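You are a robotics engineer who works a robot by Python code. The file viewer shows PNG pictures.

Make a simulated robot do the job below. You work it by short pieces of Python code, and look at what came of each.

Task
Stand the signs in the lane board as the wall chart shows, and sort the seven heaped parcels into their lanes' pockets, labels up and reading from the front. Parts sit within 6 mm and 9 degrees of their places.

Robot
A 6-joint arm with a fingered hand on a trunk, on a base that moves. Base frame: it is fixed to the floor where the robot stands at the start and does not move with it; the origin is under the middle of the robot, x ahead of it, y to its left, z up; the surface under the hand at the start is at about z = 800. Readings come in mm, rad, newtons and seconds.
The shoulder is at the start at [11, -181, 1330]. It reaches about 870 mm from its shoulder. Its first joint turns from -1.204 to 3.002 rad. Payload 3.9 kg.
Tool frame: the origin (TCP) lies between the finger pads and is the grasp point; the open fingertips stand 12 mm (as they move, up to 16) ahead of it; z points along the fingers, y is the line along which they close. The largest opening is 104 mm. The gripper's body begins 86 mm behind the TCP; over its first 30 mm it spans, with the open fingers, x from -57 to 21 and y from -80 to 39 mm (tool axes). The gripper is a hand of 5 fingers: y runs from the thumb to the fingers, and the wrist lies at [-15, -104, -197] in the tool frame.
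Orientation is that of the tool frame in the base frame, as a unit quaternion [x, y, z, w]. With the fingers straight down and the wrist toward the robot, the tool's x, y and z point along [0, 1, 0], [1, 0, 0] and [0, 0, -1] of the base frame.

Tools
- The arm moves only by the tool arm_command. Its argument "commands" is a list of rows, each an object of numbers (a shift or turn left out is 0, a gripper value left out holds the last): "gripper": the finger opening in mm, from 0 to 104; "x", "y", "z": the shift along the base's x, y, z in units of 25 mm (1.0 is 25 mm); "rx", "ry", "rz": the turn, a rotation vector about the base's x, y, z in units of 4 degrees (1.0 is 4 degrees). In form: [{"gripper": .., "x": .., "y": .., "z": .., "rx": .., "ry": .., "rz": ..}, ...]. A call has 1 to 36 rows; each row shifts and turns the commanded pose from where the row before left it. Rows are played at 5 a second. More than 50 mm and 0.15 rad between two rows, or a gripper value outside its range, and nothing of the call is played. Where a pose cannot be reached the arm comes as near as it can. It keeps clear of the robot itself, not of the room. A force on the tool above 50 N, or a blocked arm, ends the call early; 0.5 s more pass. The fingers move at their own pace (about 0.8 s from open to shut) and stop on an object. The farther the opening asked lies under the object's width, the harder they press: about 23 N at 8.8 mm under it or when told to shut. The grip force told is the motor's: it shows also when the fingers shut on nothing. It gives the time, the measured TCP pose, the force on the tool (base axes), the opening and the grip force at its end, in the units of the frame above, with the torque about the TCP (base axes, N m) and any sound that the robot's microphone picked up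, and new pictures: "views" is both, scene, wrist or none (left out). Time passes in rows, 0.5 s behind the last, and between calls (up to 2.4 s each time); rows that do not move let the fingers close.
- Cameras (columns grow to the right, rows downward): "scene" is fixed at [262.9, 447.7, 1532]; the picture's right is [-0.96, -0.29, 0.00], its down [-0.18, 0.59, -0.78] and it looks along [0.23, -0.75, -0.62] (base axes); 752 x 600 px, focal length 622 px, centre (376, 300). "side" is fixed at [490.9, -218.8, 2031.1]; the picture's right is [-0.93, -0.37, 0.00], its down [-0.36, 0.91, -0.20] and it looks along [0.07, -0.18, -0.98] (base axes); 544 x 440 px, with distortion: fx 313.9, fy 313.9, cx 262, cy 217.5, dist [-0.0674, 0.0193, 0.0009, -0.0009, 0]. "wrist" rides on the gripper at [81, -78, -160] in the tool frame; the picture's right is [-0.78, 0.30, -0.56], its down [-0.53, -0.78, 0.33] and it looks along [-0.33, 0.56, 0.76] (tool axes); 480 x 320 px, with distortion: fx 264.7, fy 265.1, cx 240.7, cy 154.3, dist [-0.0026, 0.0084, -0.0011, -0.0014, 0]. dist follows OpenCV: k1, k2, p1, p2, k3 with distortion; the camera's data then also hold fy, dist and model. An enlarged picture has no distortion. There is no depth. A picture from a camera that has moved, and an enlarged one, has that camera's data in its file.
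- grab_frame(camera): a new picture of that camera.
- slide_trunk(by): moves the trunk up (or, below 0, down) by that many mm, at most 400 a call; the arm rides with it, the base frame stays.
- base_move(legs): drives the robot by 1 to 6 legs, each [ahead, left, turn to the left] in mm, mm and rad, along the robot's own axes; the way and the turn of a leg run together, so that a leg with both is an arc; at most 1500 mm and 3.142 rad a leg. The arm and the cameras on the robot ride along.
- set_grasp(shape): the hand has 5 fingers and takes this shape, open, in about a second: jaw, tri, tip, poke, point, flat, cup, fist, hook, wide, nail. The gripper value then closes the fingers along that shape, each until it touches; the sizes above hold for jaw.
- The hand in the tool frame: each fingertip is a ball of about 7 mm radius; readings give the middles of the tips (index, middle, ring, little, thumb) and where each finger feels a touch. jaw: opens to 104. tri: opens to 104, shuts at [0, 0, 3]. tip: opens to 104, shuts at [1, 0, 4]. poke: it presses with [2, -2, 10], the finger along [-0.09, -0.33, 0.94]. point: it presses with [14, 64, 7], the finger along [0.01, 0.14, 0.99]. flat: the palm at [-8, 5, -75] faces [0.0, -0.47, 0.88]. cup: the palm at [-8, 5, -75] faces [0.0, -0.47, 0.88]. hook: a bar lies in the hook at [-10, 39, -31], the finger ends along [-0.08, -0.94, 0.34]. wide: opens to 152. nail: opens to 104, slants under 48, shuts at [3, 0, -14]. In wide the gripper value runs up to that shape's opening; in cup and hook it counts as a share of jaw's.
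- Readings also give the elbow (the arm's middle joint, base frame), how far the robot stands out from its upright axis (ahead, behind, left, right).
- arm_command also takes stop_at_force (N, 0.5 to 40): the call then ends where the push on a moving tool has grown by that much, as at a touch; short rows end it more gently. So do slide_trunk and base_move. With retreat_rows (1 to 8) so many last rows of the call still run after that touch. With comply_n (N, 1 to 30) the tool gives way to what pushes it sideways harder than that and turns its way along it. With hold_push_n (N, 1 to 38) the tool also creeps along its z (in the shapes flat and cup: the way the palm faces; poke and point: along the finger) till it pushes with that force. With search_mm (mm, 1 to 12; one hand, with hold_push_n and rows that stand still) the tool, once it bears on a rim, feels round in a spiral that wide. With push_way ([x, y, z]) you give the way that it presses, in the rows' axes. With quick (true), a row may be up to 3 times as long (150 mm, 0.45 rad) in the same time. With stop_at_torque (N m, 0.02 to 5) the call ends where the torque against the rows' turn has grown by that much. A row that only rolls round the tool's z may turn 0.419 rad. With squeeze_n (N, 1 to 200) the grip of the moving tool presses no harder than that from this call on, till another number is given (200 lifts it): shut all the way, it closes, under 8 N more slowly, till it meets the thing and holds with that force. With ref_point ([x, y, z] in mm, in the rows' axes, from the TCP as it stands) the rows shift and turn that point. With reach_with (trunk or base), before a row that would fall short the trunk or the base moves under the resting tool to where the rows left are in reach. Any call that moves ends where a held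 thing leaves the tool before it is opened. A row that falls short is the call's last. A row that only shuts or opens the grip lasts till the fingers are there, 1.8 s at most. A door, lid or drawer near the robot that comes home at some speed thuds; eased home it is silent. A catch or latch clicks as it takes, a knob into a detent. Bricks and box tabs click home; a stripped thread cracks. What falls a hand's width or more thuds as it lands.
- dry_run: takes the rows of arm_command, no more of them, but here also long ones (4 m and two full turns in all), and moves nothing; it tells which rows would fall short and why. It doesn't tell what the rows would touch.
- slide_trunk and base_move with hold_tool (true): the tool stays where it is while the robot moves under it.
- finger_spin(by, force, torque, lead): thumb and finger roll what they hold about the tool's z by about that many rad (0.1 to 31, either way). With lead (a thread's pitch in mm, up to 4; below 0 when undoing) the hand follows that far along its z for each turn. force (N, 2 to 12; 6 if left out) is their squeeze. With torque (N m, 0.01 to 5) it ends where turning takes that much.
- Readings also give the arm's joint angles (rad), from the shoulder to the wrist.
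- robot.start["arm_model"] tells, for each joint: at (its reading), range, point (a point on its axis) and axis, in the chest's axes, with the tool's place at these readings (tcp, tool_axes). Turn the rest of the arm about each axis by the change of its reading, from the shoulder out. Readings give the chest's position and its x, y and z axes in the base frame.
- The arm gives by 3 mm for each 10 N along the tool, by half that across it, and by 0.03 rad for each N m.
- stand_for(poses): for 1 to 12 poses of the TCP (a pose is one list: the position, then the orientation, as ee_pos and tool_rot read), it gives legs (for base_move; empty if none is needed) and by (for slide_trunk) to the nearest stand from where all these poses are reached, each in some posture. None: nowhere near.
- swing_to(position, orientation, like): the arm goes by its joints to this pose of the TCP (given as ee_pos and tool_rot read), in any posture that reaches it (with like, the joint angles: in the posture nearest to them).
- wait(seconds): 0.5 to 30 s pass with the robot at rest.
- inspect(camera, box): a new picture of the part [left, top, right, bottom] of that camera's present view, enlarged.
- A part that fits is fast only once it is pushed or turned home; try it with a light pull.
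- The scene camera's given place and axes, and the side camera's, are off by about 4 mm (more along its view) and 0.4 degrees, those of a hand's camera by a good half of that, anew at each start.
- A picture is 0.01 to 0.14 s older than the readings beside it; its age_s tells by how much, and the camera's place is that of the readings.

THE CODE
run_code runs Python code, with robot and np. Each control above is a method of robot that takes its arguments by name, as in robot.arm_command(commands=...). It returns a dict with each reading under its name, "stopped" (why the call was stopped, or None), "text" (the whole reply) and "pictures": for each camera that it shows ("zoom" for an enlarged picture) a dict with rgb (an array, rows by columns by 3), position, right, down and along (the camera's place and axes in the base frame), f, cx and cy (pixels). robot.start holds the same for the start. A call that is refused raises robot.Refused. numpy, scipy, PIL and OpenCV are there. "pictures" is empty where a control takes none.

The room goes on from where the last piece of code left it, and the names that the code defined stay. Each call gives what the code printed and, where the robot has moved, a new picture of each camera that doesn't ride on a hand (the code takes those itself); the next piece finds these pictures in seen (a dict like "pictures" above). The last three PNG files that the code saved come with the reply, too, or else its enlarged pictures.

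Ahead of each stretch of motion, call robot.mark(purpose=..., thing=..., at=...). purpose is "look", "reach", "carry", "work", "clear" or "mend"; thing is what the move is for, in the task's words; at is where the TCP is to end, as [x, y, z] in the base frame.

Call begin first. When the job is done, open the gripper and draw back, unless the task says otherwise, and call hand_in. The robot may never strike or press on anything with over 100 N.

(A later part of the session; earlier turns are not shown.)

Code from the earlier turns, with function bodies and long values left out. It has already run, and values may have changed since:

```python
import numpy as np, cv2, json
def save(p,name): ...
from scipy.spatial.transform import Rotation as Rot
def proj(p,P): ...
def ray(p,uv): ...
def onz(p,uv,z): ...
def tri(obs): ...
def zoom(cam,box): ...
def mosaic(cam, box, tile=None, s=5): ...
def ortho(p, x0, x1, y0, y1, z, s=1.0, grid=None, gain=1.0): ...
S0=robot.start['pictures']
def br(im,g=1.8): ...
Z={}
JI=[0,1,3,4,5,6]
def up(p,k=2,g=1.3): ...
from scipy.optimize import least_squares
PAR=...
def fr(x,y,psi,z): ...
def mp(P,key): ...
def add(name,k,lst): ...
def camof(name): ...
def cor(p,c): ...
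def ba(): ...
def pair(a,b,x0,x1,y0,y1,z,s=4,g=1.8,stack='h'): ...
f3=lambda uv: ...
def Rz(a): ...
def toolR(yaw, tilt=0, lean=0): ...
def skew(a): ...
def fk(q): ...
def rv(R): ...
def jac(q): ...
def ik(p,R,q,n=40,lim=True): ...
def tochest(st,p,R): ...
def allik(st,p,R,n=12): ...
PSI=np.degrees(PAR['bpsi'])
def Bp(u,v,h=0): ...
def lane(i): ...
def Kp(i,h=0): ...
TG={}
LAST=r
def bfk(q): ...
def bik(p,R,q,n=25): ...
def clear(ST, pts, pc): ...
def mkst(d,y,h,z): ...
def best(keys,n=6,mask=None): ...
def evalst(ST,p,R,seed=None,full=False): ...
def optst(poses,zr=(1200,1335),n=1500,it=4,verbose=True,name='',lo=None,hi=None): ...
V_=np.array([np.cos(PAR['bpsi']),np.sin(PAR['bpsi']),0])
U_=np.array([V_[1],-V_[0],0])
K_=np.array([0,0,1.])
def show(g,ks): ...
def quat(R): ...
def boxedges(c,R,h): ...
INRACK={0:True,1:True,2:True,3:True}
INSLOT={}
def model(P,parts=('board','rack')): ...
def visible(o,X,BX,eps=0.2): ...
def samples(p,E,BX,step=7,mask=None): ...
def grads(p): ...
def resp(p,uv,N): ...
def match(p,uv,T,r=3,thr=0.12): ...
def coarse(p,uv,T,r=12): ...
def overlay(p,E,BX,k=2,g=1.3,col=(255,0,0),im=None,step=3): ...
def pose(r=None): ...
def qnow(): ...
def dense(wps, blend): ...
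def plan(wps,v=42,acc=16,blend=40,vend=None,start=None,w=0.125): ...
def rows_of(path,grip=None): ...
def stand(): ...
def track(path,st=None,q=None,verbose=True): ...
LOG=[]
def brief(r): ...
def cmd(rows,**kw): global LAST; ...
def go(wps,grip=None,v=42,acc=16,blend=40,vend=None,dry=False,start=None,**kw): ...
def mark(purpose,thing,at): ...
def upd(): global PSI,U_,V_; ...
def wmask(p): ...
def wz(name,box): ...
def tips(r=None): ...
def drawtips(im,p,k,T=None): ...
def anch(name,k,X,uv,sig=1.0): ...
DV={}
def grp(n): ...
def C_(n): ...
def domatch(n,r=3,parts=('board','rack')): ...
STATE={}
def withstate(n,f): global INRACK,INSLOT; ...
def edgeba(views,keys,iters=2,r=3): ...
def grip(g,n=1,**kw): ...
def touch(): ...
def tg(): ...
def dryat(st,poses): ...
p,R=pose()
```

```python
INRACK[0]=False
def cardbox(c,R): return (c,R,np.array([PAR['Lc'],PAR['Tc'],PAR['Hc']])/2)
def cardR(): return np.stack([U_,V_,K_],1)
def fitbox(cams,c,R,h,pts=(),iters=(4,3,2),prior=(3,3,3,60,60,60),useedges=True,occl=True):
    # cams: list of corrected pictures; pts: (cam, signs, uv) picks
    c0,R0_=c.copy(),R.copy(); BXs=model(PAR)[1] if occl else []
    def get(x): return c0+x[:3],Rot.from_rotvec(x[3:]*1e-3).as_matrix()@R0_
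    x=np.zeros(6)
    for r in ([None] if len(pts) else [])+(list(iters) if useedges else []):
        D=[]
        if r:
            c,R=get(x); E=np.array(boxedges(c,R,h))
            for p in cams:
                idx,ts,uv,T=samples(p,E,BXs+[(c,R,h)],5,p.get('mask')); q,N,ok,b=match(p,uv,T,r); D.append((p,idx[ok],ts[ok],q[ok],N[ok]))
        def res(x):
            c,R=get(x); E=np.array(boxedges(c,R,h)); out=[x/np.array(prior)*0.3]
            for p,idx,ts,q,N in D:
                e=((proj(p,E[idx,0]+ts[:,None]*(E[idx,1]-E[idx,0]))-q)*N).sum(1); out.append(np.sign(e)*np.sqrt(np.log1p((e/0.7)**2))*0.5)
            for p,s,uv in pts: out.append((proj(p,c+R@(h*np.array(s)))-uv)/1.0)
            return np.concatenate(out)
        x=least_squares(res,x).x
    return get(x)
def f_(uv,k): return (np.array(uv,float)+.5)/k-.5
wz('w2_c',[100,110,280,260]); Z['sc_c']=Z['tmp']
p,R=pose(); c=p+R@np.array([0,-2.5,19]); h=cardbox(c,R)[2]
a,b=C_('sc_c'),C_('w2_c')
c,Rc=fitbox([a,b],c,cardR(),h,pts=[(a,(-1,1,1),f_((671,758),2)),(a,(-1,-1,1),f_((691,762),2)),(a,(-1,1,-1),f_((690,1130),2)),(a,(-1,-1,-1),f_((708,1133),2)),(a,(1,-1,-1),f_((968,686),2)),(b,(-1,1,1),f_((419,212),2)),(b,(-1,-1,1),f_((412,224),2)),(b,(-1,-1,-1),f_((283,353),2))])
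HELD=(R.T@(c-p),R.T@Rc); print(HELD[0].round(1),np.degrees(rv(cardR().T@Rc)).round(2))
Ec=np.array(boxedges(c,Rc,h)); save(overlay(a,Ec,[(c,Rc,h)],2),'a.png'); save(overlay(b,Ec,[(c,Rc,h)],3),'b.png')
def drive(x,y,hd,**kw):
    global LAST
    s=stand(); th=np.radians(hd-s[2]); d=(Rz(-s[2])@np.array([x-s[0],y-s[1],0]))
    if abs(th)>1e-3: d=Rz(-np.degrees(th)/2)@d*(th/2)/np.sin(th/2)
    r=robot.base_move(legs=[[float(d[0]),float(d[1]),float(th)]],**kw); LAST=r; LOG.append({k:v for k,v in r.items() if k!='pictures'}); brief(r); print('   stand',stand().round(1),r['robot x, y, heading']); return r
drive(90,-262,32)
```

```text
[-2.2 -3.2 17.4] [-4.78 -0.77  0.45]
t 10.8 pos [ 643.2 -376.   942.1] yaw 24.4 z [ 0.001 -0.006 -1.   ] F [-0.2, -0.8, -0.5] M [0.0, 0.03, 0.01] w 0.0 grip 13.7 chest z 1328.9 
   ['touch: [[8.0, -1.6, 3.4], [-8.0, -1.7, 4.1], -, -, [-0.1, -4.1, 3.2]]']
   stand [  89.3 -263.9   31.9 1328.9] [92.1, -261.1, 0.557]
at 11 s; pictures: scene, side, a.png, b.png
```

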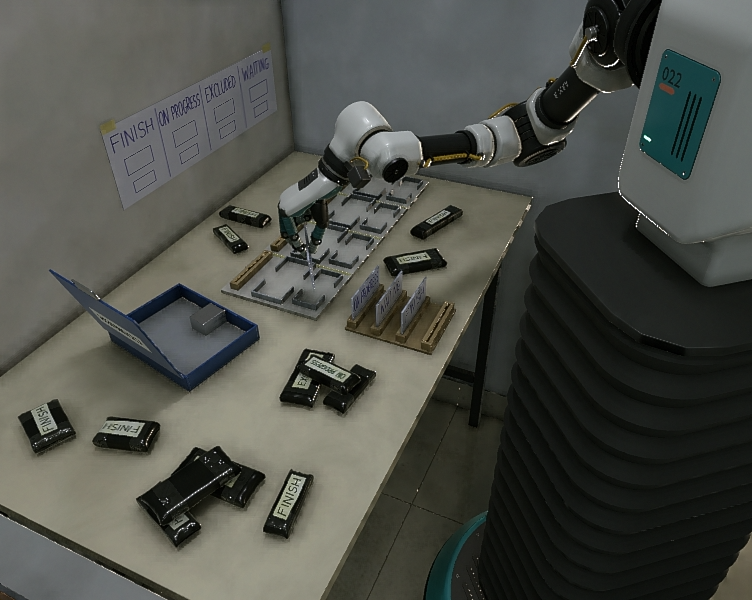

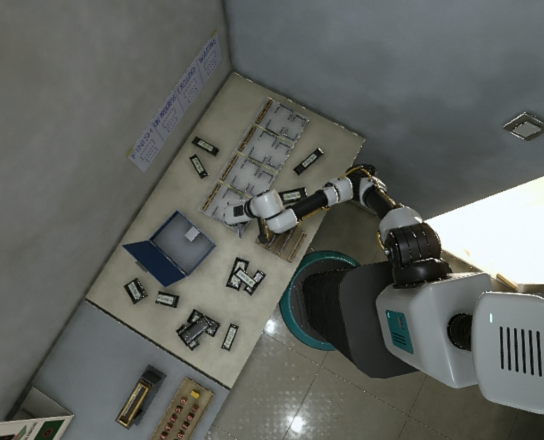

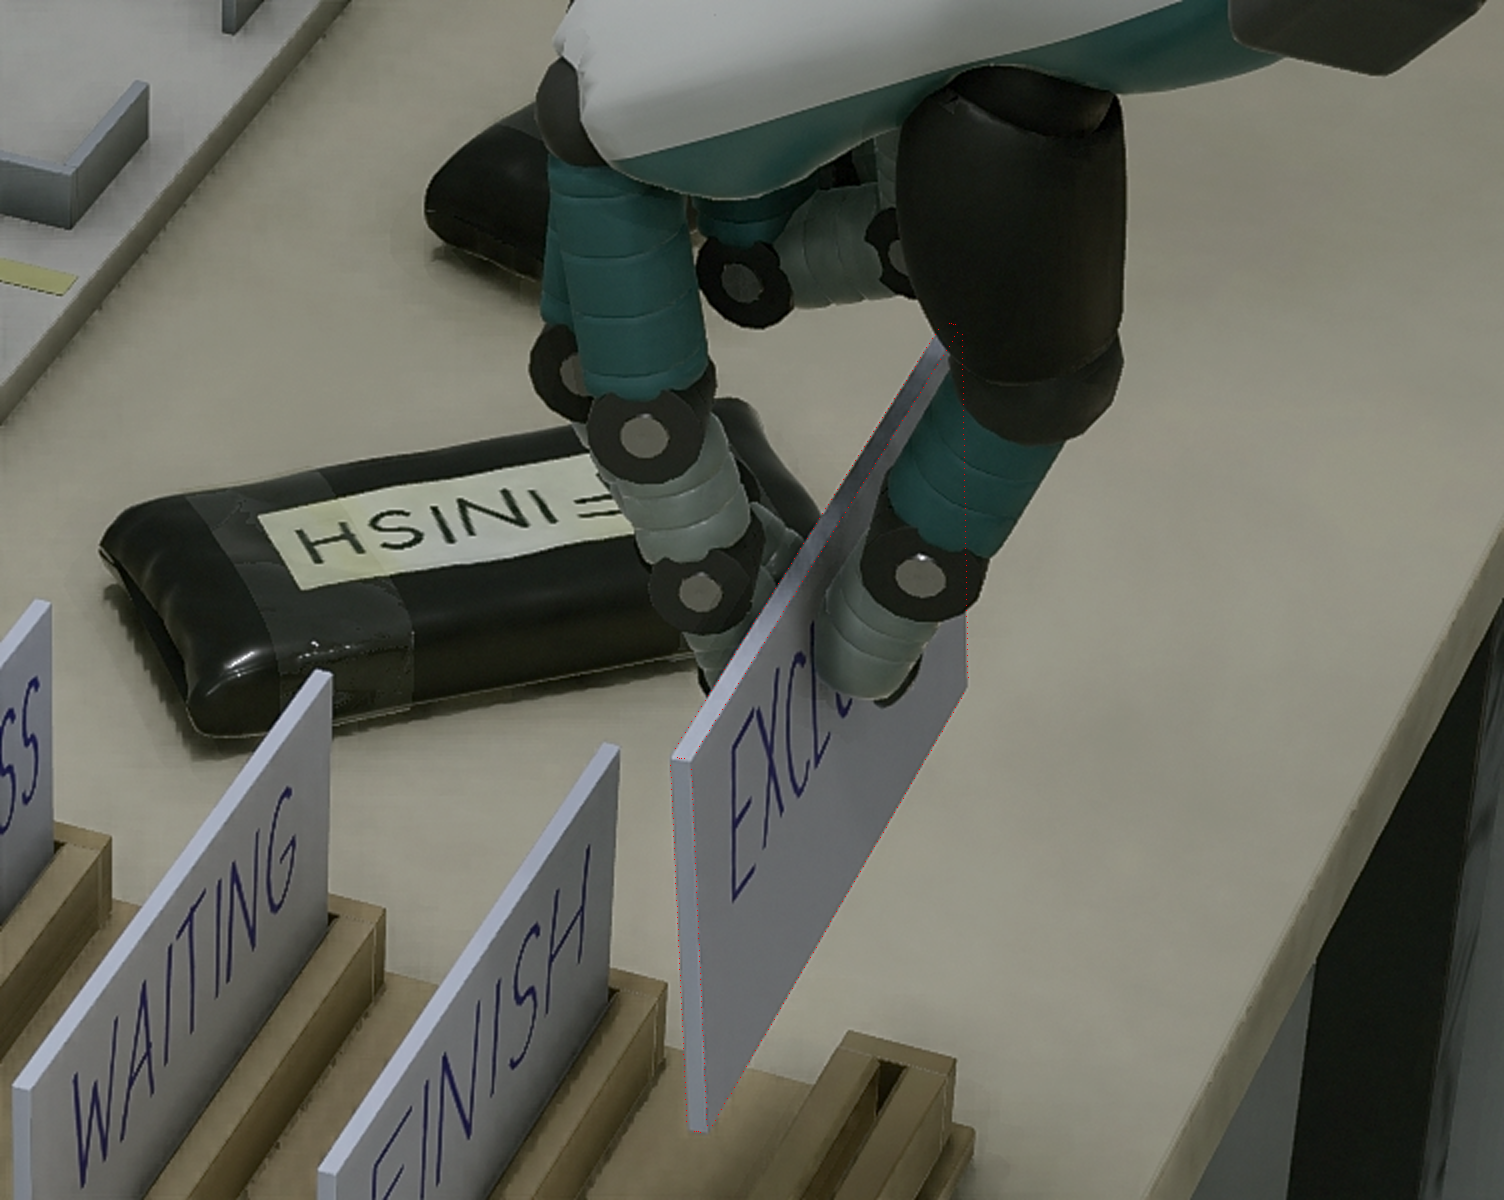

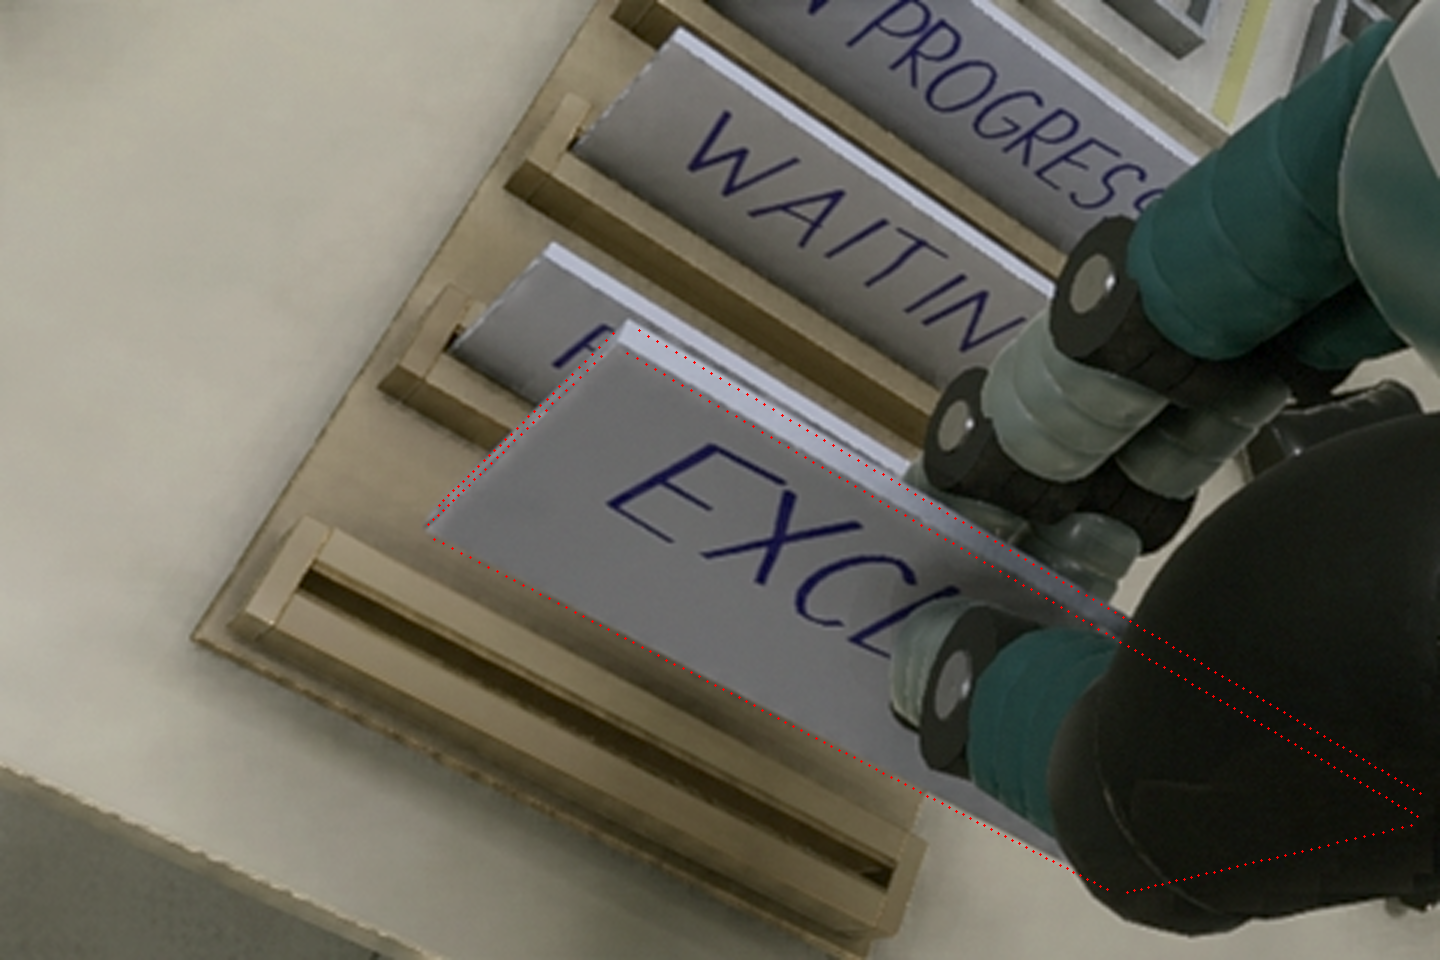

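```python
NG=[2]
def wrist_tiles(boxes=((0,0,240,160),(120,0,360,160),(0,130,240,290))):
    NG[0]+=1; g='w%d'%NG[0]; ns=[]
    for i,b in enumerate(boxes): n='%s_%d'%(g,i); wz(n,b); STATE[n]=(dict(INRACK),dict(INSLOT)); ns.append(n)
    return ns
def localize(ns,extra=(),rs=(6,4,3,2),sig=(6,6,6,4,4,4),verbose=True):
    g=grp(ns[0]); DV[g]=np.zeros(6); E,BX=model(PAR); BX=BX+list(extra)
    for r in rs:
        D=[]
        for n in ns:
            p=C_(n); idx,ts,uv,T=samples(p,E,BX,6,Z[n]['mask'])
            if len(idx)==0: continue
            q,N,ok,b=match(p,uv,T,r); X=E[idx,0]+ts[:,None]*(E[idx,1]-E[idx,0]); D.append((cor(Z[n],'wrist'),X[ok],q[ok],N[ok]))
        def res(x):
            e=np.concatenate([((proj(cor(p,x),X)-q)*N).sum(1) for p,X,q,N in D]); res.e=e
            return np.r_[np.sign(e)*np.sqrt(np.log1p((e/(r/4))**2))*0.4,x/np.array(sig)]
        DV[g]=least_squares(res,DV[g]).x; res(DV[g])
    a=cor(Z[ns[0]],'wrist'); b=C_(ns[0]); Ma=np.stack([a['right'],a['down'],a['along']],1); Mb=np.stack([b['right'],b['down'],b['along']],1)
    dR=Mb@Ma.T; p,R=Z[ns[0]]['tcp']; pt=b['position']+dR@(p-a['position'])
    if verbose: print('localize',g,'n',len(res.e),'med %.2f'%np.median(np.abs(res.e)),'TCP offset',(pt-p).round(1),'rot deg',np.degrees(rv(dR)).round(2))
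    return pt,dR@R
def heldbox(p=None,R=None):
    if p is None: p,R=pose()
    return (p+R@HELD[0],R@HELD[1],HH)
HH=h
ns=wrist_tiles(); localize(ns,[heldbox()])
E,BX=model(PAR); save(np.hstack([overlay(C_(n),E,BX+[heldbox()],2) for n in ns[:2]]),'a.png')
```

```text
localize w3 n 263 med 0.33 TCP offset [-1.3 -1.   0.3] rot deg [ 0.1  -0.12 -0.2 ]
at 11 s; pictures: a.png
```

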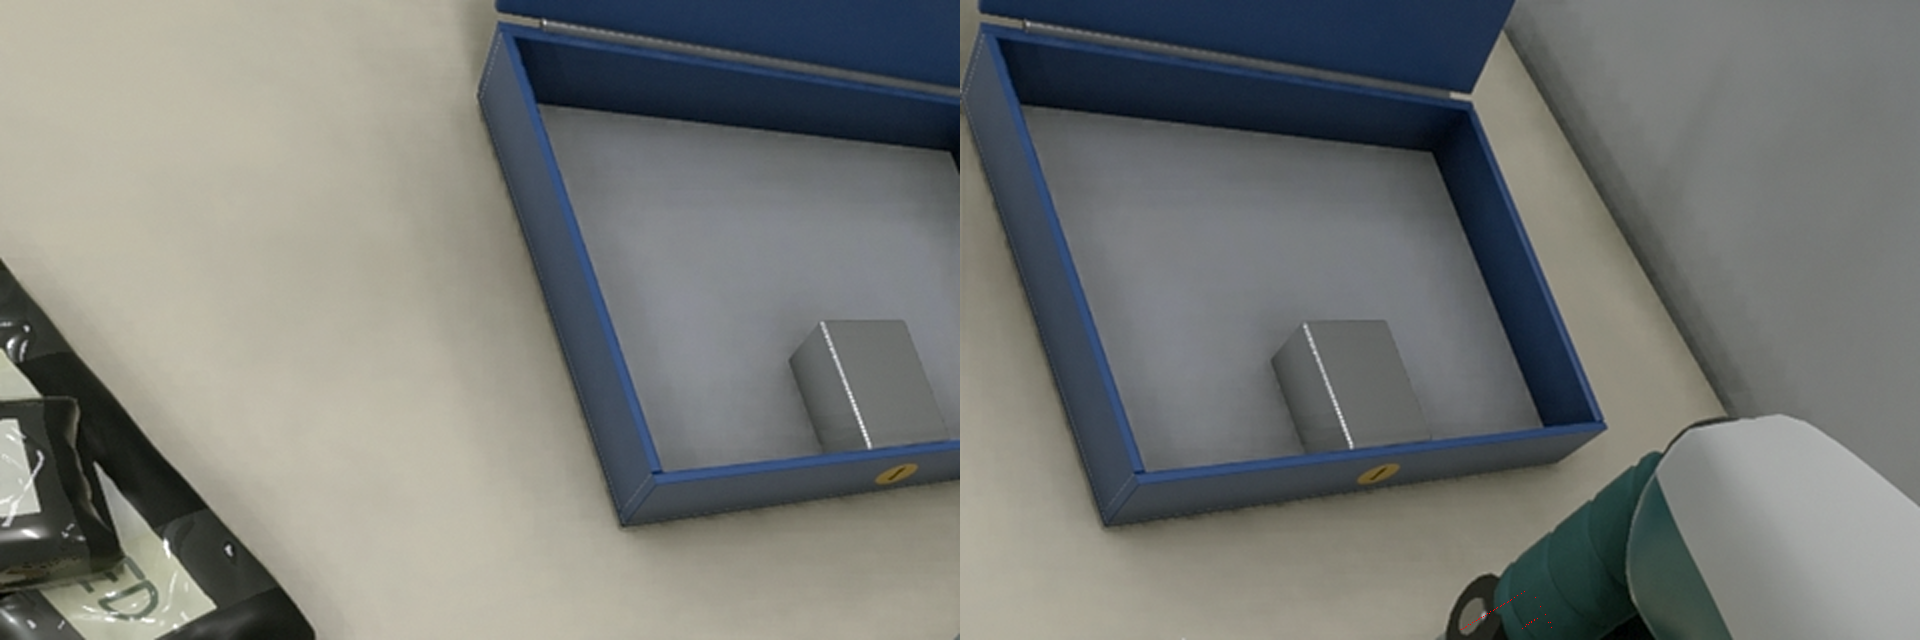

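```python
def toolfor(c,Rc): R=Rc@HELD[1].T; return c-R@HELD[0],R
def slotc(i,lift): return Bp(lane(i),PAR['vh'],PAR['Hc']/2+lift)
pT,RT=toolfor(slotc(2,23),cardR()); print(pT)
p,R=pose(); mid=(np.array([735,-570,935.]),toolR(3))
path=plan([mid,(pT+[0,0,22],RT),(pT,RT)],blend=[110,20],vend=9); track(path); print(robot.dry_run(commands=rows_of(path))['text'].split('\n')[0])
go([mid,(pT+[0,0,22],RT),(pT,RT)],blend=[110,20],vend=9)
def zoomat(cam,X,w=None):
    p=cor(S0[cam],cam); u=proj(p,X); H,W=p['rgb'].shape[:2]; w=w or W/6; hh=w*H/W
    l=int(np.clip(u[0]-w/2,0,W-w)); t=int(np.clip(u[1]-hh/2,0,H-hh)); return cor(zoom(cam,[l,t,l+int(np.ceil(w)),t+int(np.ceil(hh))]),cam)
def cardcheck(i,show=True):
    global HELD
    ns=wrist_tiles(((60,90,270,250),(0,0,240,160),(0,130,240,290))); pt,Rt=localize(ns,[heldbox()])
    c,Rc,h=heldbox(pt,Rt); a=zoomat('scene',c); b=C_(ns[0]); s=zoomat('side',c)
    c,Rc=fitbox([a,b],c,Rc,h,iters=(5,4,3,2))
    p,R=pose(); HELD=(R.T@(c-p),R.T@Rc)
    M=cardR(); o=Bp(lane(i),PAR['vh'],0)
    print('bottom ends (u,v,h):',[(M.T@(c+Rc@(h*[s_,0,-1])-o)-[s_*h[0],0,0]).round(1) for s_ in (-1,1)],'rot',np.degrees(rv(M.T@Rc)).round(2),'held',HELD[0].round(1))
    if show:
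        E,BX=model(PAR); Ec=np.array(boxedges(c,Rc,h)); BX=BX+[(c,Rc,h)]
        for n,q,k in (('a',a,2),('b',b,3)): save(overlay(q,Ec,BX,k,col=(0,255,0),im=overlay(q,E,BX,k)),n+'.png')
    return c,Rc
c,Rc=cardcheck(2)
```

```text
[ 761.74420217 -733.76531559  881.66357665]
track n=13 err 0.000 sv 0.04 jm 0.46 col 118 wall 186 tab 183 dq 0.15 q end [-0.17  1.09  1.04  0.98 -0.48  0.38]
would fall short: row 6, 7, 8, 9, 10, 11 (row 6: the arm can't take that pose from this posture; short by 40.0 mm and 0.07 rad; another posture of the arm reaches the last pose; with reach_with the robot looks for a place from which the rows are in reach)
track n=13 err 0.000 sv 0.04 jm 0.46 col 118 wall 186 tab 183 dq 0.15 q end [-0.17  1.09  1.04  0.98 -0.48  0.38]
t 12.5 pos [ 706.2 -512.9  935. ] yaw 9.1 z [-0.     0.003 -1.   ] F [-0.4, -0.1, 0.2] M [-0.01, -0.01, 0.01] w 0.0 grip 13.7 chest z 1327.6 
   ['touch: [[8.2, -0.8, 3.3], [-8.1, -0.6, 3.9], -, -, [-0.2, -3.7, 2.8]]', "out of reach, approached as far as the arm can: row 5 (row 5: the arm can't take that pose from this posture; short by 7.0 mm and 0.017 rad)", "joints allow a turn about the tool's z of: [0.0, 0.0]"]
   miss [-55.5 220.9  53.3] [-0.44  4.87 17.16]
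localize w4 n 1532 med 0.19 TCP offset [-1.1  0.3  0.5] rot deg [0.13 0.01 0.01]
bottom ends (u,v,h): [array([-207.3, -104.1,   75.3]), array([-212.4,  -70.9,   75.8])] rot [-4.95 -1.   17.29] held [-2.1 -3.3 18.5]
at 13 s; pictures: scene, side, a.png, b.png
```

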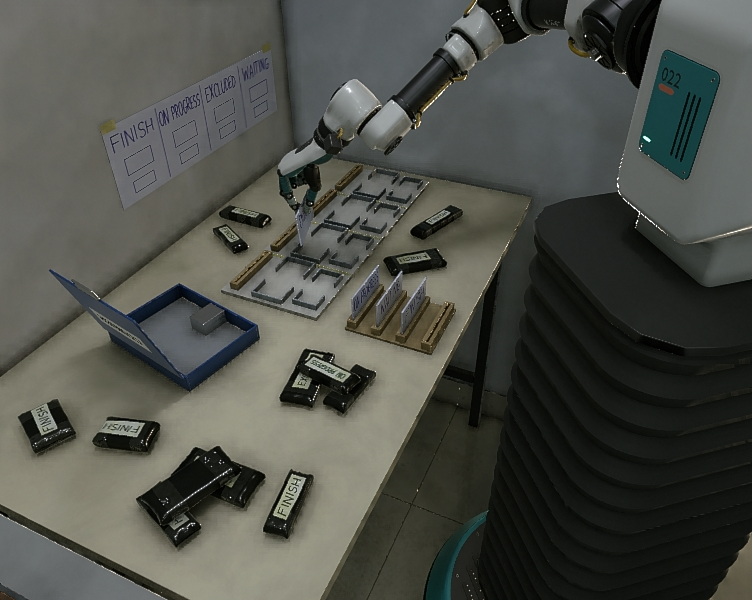

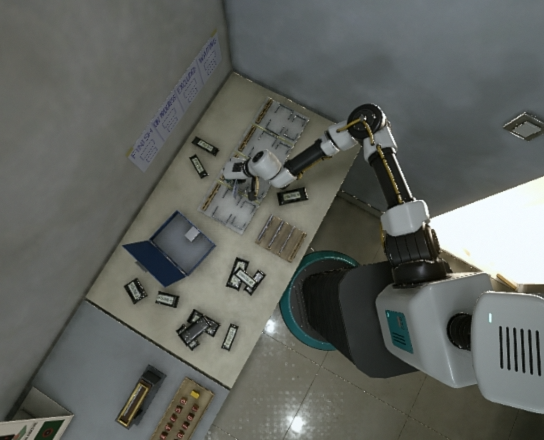

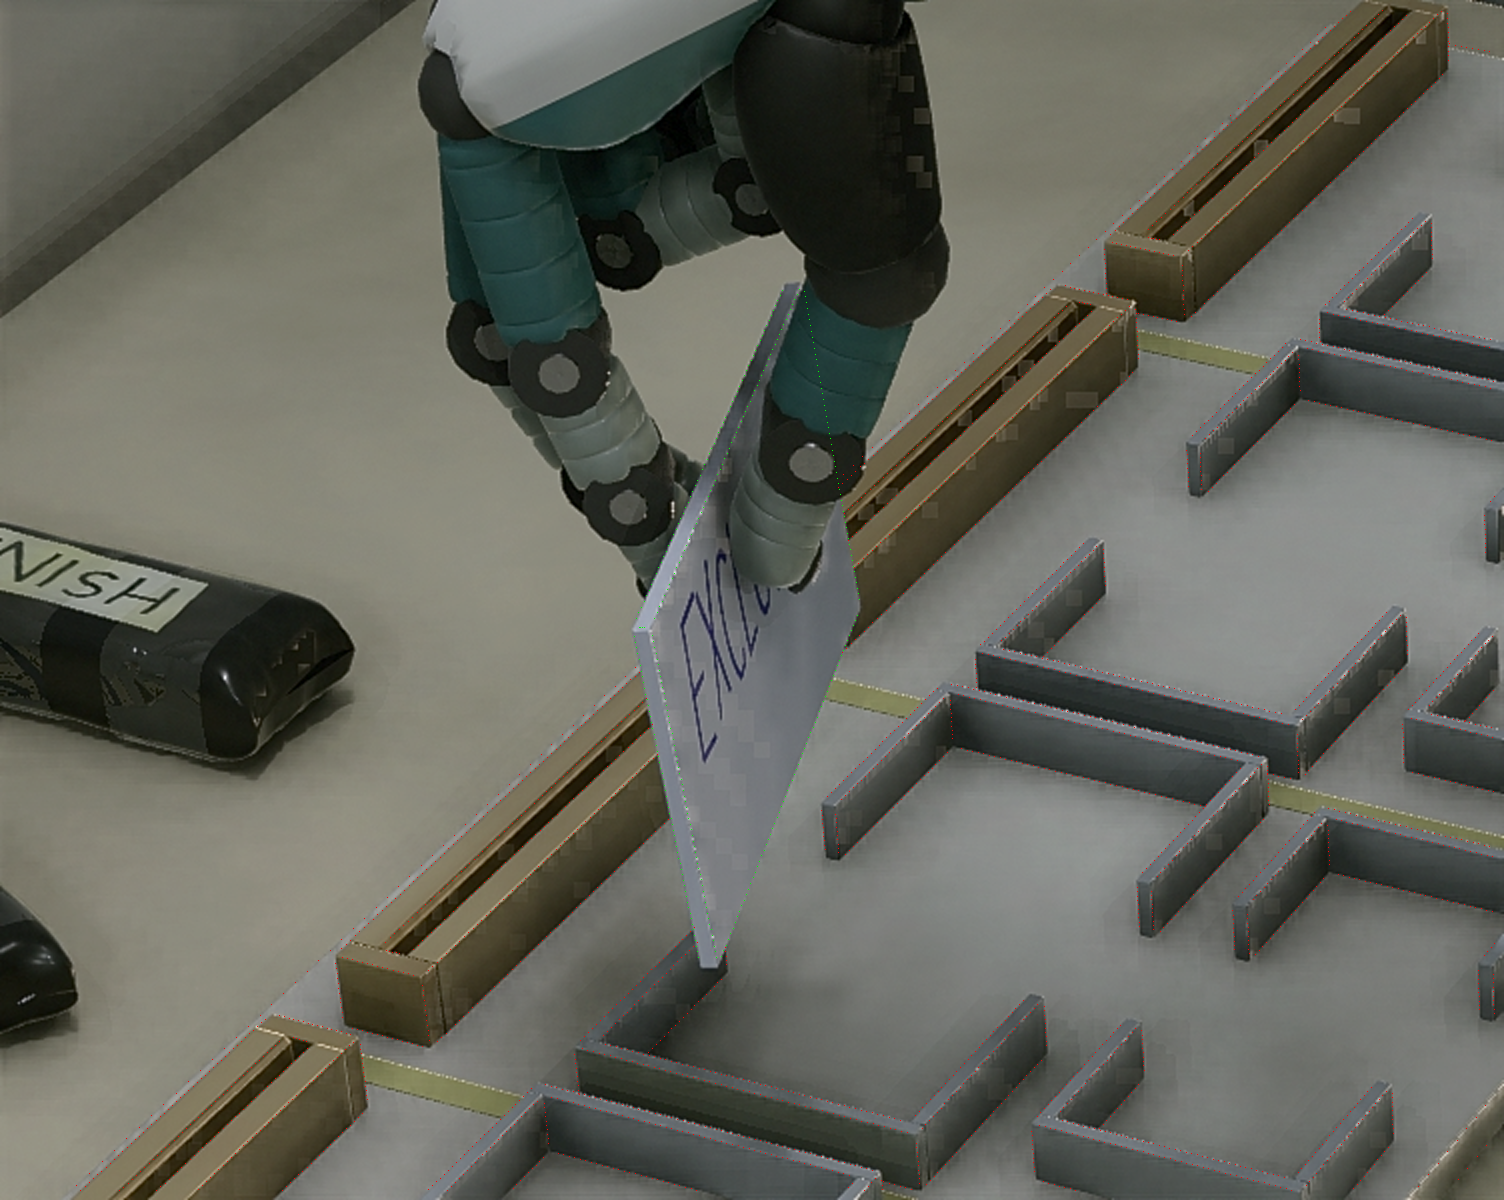

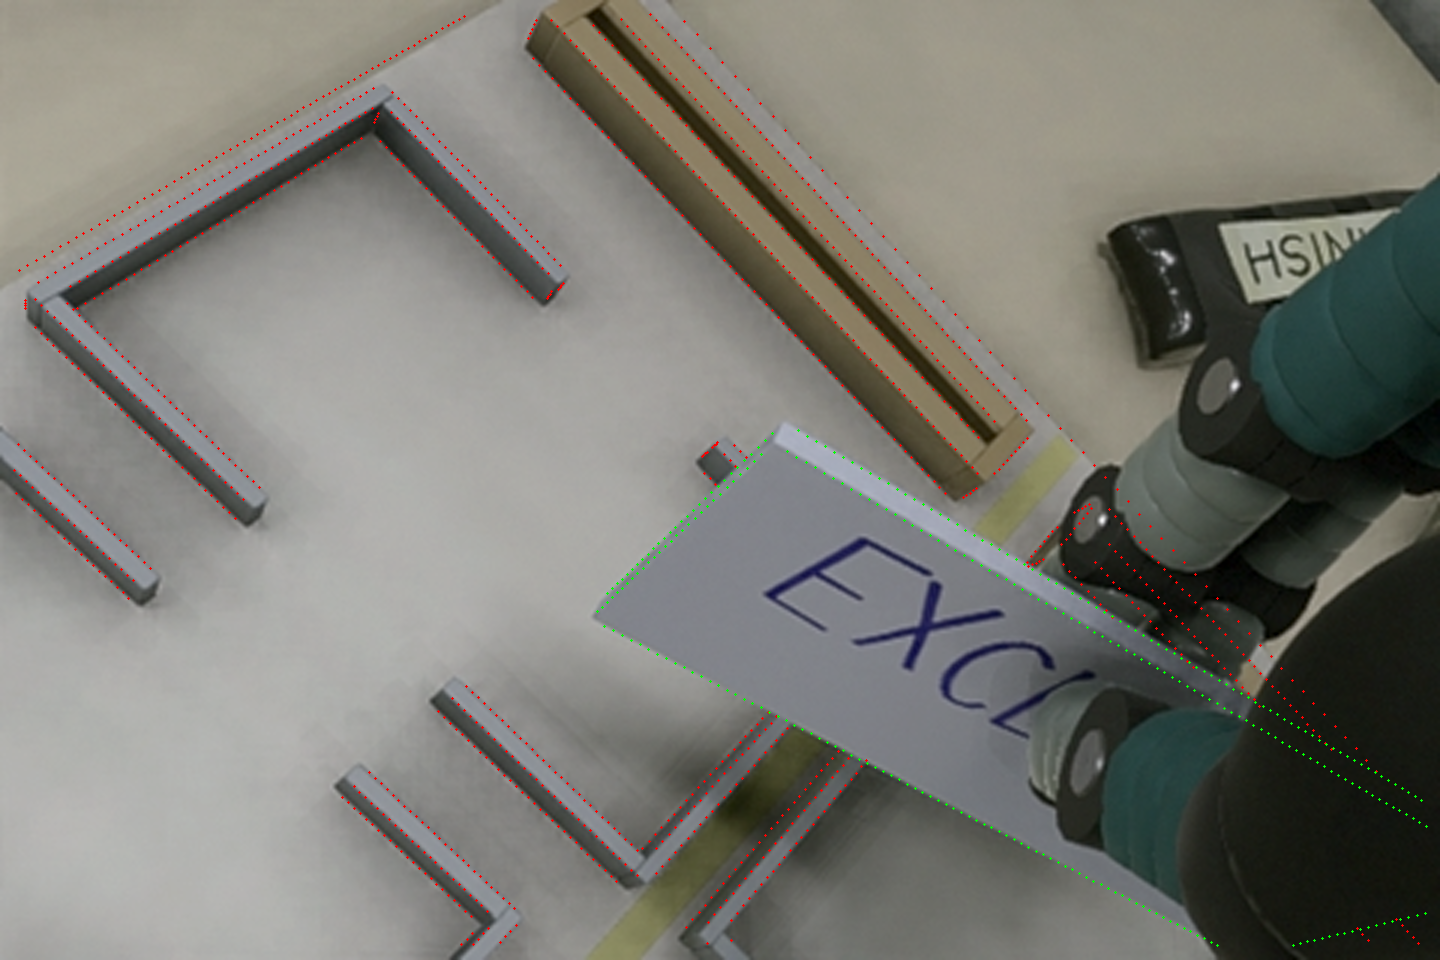

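```python
print(LAST['joint angles'],LAST['elbow'],stand())
def go(wps,grip=None,v=42,acc=16,blend=40,vend=None,dry=False,start=None,minsv=0.07,check=True,**kw):
    path=plan(wps,v,acc,blend,vend,start); q,o=track(path); rows=rows_of(path,grip)
    t=robot.dry_run(commands=rows[:36])['text'].split('\n')[0] if check else 'every row is in reach'
    if dry: print(t); return o
    assert t.startswith('every row is in reach'),t
    assert o[:,0].max()<2e-3 and o[1:,1].min()>=min(minsv,o[0,1]-0.005),'model: too near the edge of the range'
    r=cmd(rows,**kw); p,R=pose(); print('   miss',(p-path[-1][0]).round(1),np.degrees(rv(R@path[-1][1].T)).round(2))
    assert not ('out of reach' in r['text']),'fell short'
    return r
pT,RT=toolfor(slotc(2,23),cardR())
for m in ([745,-540,900],[760,-560,900],[740,-530,895]):
    for yaw in (-8,-15):
        print(m,yaw); o=go([(np.array(m,float),toolR(yaw)),(pT+[0,0,10],RT),(pT,RT)],blend=[40,10],vend=9,dry=True); print(o[:,1].round(2))
```

```text
[-0.648, 1.449, 0.0, 1.792, 0.524, -0.569, 1.241] [369.3, -689.4, 1281.5] [  89.79381659 -263.16425301   31.93857521 1327.6       ]
[745, -540, 900] -8
track n=10 err 0.201 sv 0.00 jm 0.00 col 168 wall 186 tab 184 dq 2.41 q end [-0.19  1.1   1.05  0.97 -0.47  0.41]
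every row is in reach
[0.05 0.09 0.11 0.11 0.06 0.01 0.01 0.   0.15 0.14 0.14]
[745, -540, 900] -15
track n=11 err 0.443 sv 0.01 jm 0.00 col 168 wall 186 tab 184 dq 2.40 q end [-0.19  1.1   1.05  0.97 -0.47  0.41]
every row is in reach
[0.05 0.08 0.11 0.15 0.17 0.12 0.04 0.01 0.01 0.15 0.14 0.14]
[760, -560, 900] -8
track n=10 err 0.243 sv 0.01 jm 0.00 col 168 wall 186 tab 184 dq 2.44 q end [-0.19  1.1   1.05  0.97 -0.47  0.41]
every row is in reach
[0.05 0.08 0.1  0.07 0.02 0.01 0.01 0.01 0.15 0.14 0.14]
[760, -560, 900] -15
track n=10 err 0.268 sv 0.01 jm 0.00 col 168 wall 186 tab 184 dq 2.40 q end [-0.19  1.1   1.05  0.97 -0.47  0.41]
every row is in reach
[0.05 0.08 0.11 0.13 0.12 0.05 0.01 0.01 0.15 0.14 0.14]
[740, -530, 895] -8
track n=10 err 0.523 sv 0.00 jm 0.00 col 168 wall 186 tab 184 dq 2.41 q end [-0.19  1.1   1.05  0.97 -0.47  0.41]
every row is in reach
[0.05 0.09 0.11 0.12 0.07 0.02 0.   0.01 0.15 0.14 0.14]
[740, -530, 895] -15
track n=11 err 0.419 sv 0.01 jm 0.00 col 168 wall 186 tab 184 dq 2.39 q end [-0.19  1.1   1.05  0.97 -0.47  0.41]
every row is in reach
[0.05 0.09 0.12 0.16 0.18 0.13 0.05 0.01 0.01 0.15 0.14 0.14]
at 13 s; pictures: scene, side
```

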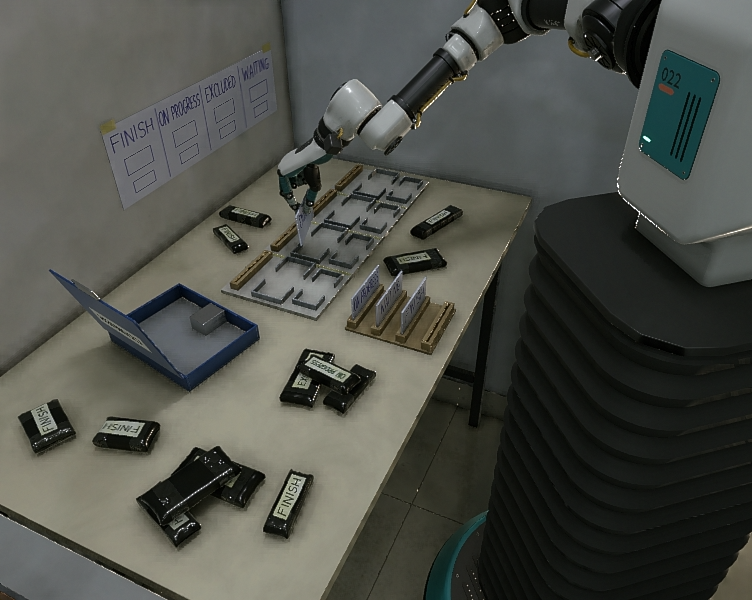

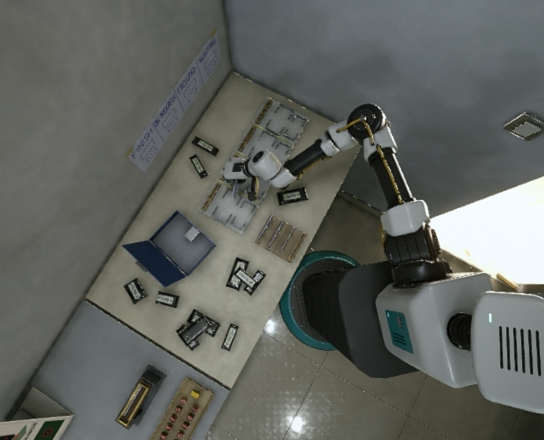

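```python
def toworld(st,p,R):
    Rc=Rz(st[2]); return np.array([st[0],st[1],st[3]])+Rc@(np.array([-29,-4,0])+p),Rc@R
qa=qnow(); st=stand(); qb,e,sv=ik(*tochest(st,pT+[0,0,6],RT),np.array([-0.19,1.1,1.05,0.97,-0.47,0.41]))
print('model vs reading',toworld(st,*fk(qa)[:2])[0]-pose()[0])
for t in np.linspace(0,1,11):
    q=qa+(qb-qa)*t; p,R,J=jac(q); P_,R_=toworld(st,p,R); print('%.1f'%t,P_.round(),np.degrees(rv(R_@RT.T)).round(),'det %.3f sv %.2f'%(np.linalg.det(J),np.linalg.svd(J)[1][-1]))
for r in LOG:
    A=np.array(r['chest axes']).T; p,R=fk(np.array(r['joint angles'])[JI])[:2]; print((np.array(r['chest position'])+A@p-r['ee_pos']).round(1),np.degrees(rv(A@R@pose(r)[1].T)).round(2),'det %.2f'%np.linalg.det(jac(np.array(r['joint angles'])[JI])[2]))
```

```text
model vs reading [-0.17560715  1.55073555  5.1921936 ]
0.0 [ 706. -511.  940.] [-1.  5. 17.] det 0.026 sv 0.01
0.1 [ 723. -538.  941.] [-1.  4. 15.] det -0.030 sv 0.01
0.2 [ 737. -564.  941.] [-2.  3. 14.] det -0.087 sv 0.04
0.3 [ 748. -590.  940.] [-2.  2. 12.] det -0.146 sv 0.06
0.4 [ 756. -615.  937.] [-2.  2. 10.] det -0.203 sv 0.09
0.5 [ 762. -639.  933.] [-2.  1.  8.] det -0.258 sv 0.11
0.6 [ 766. -661.  928.] [-2.  1.  6.] det -0.307 sv 0.12
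0.7 [ 768. -682.  921.] [-2.  0.  5.] det -0.351 sv 0.14
0.8 [ 768. -702.  912.] [-1.  0.  3.] det -0.385 sv 0.14
0.9 [ 765. -719.  901.] [-1.  0.  1.] det -0.411 sv 0.14
1.0 [ 762. -734.  889.] [-0. -0.  0.] det -0.425 sv 0.14
[0.8 4.9 3.3] [-0.16  0.05 -0.04] det -0.95
[1.3 2.8 3. ] [-0.22  0.15  0.01] det -1.20
[1.2 2.7 2.7] [-0.22  0.15  0.01] det -1.20
[2.2 3.8 3.2] [-0.1   0.05 -0.02] det -0.72
[-3.7  2.3  1.7] [-0.01 -0.03 -0.1 ] det -0.72
[-1.8  2.5  2. ] [-0.33 -0.04  0.05] det 0.03
at 13 s; pictures: none, as the robot has not moved
```

```python
def q7(q): return [float(q[0]),float(q[1]),0.0]+[float(x) for x in q[2:]]
def swing(p,R,q):
    global LAST
    r=robot.swing_to(position=[float(x) for x in p],orientation=quat(R),like=q7(q)); LAST=r; LOG.append({k:v for k,v in r.items() if k!='pictures'}); brief(r)
    pp,RR=pose(); print('   miss',(pp-p).round(1),np.degrees(rv(RR@R.T)).round(2),qnow()); return r
swing(pT,RT,qb)
c,Rc=cardcheck(2)
```

```text
t 14.7 pos [ 762.7 -733.5  882.5] yaw -8.2 z [ 0.082 -0.    -0.997] F [-0.2, -0.5, -0.2] M [0.03, -0.01, -0.01] w 0.0 grip 14.1 chest z 1328.7 
   ['touch: [[8.2, -1.4, 4.0], [-8.4, -1.1, 3.1], -, -, [0.0, -4.1, 2.4]]']
   miss [ 1.   0.4 -0.3] [0.24 0.34 0.02] [-0.223  1.126  1.082  0.96  -0.466  0.456]
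localize w5 n 1021 med 0.29 TCP offset [ 0.9 -0.6 -2.1] rot deg [ 0.14 -0.16  0.01]
bottom ends (u,v,h): [array([-1.8, -0.2, 23. ]), array([-1.8, -0.5, 23.2])] rot [-0.09 -0.1  -0.17] held [-0.8 -4.4 18.1]
at 15 s; pictures: scene, side, a.png, b.png
```

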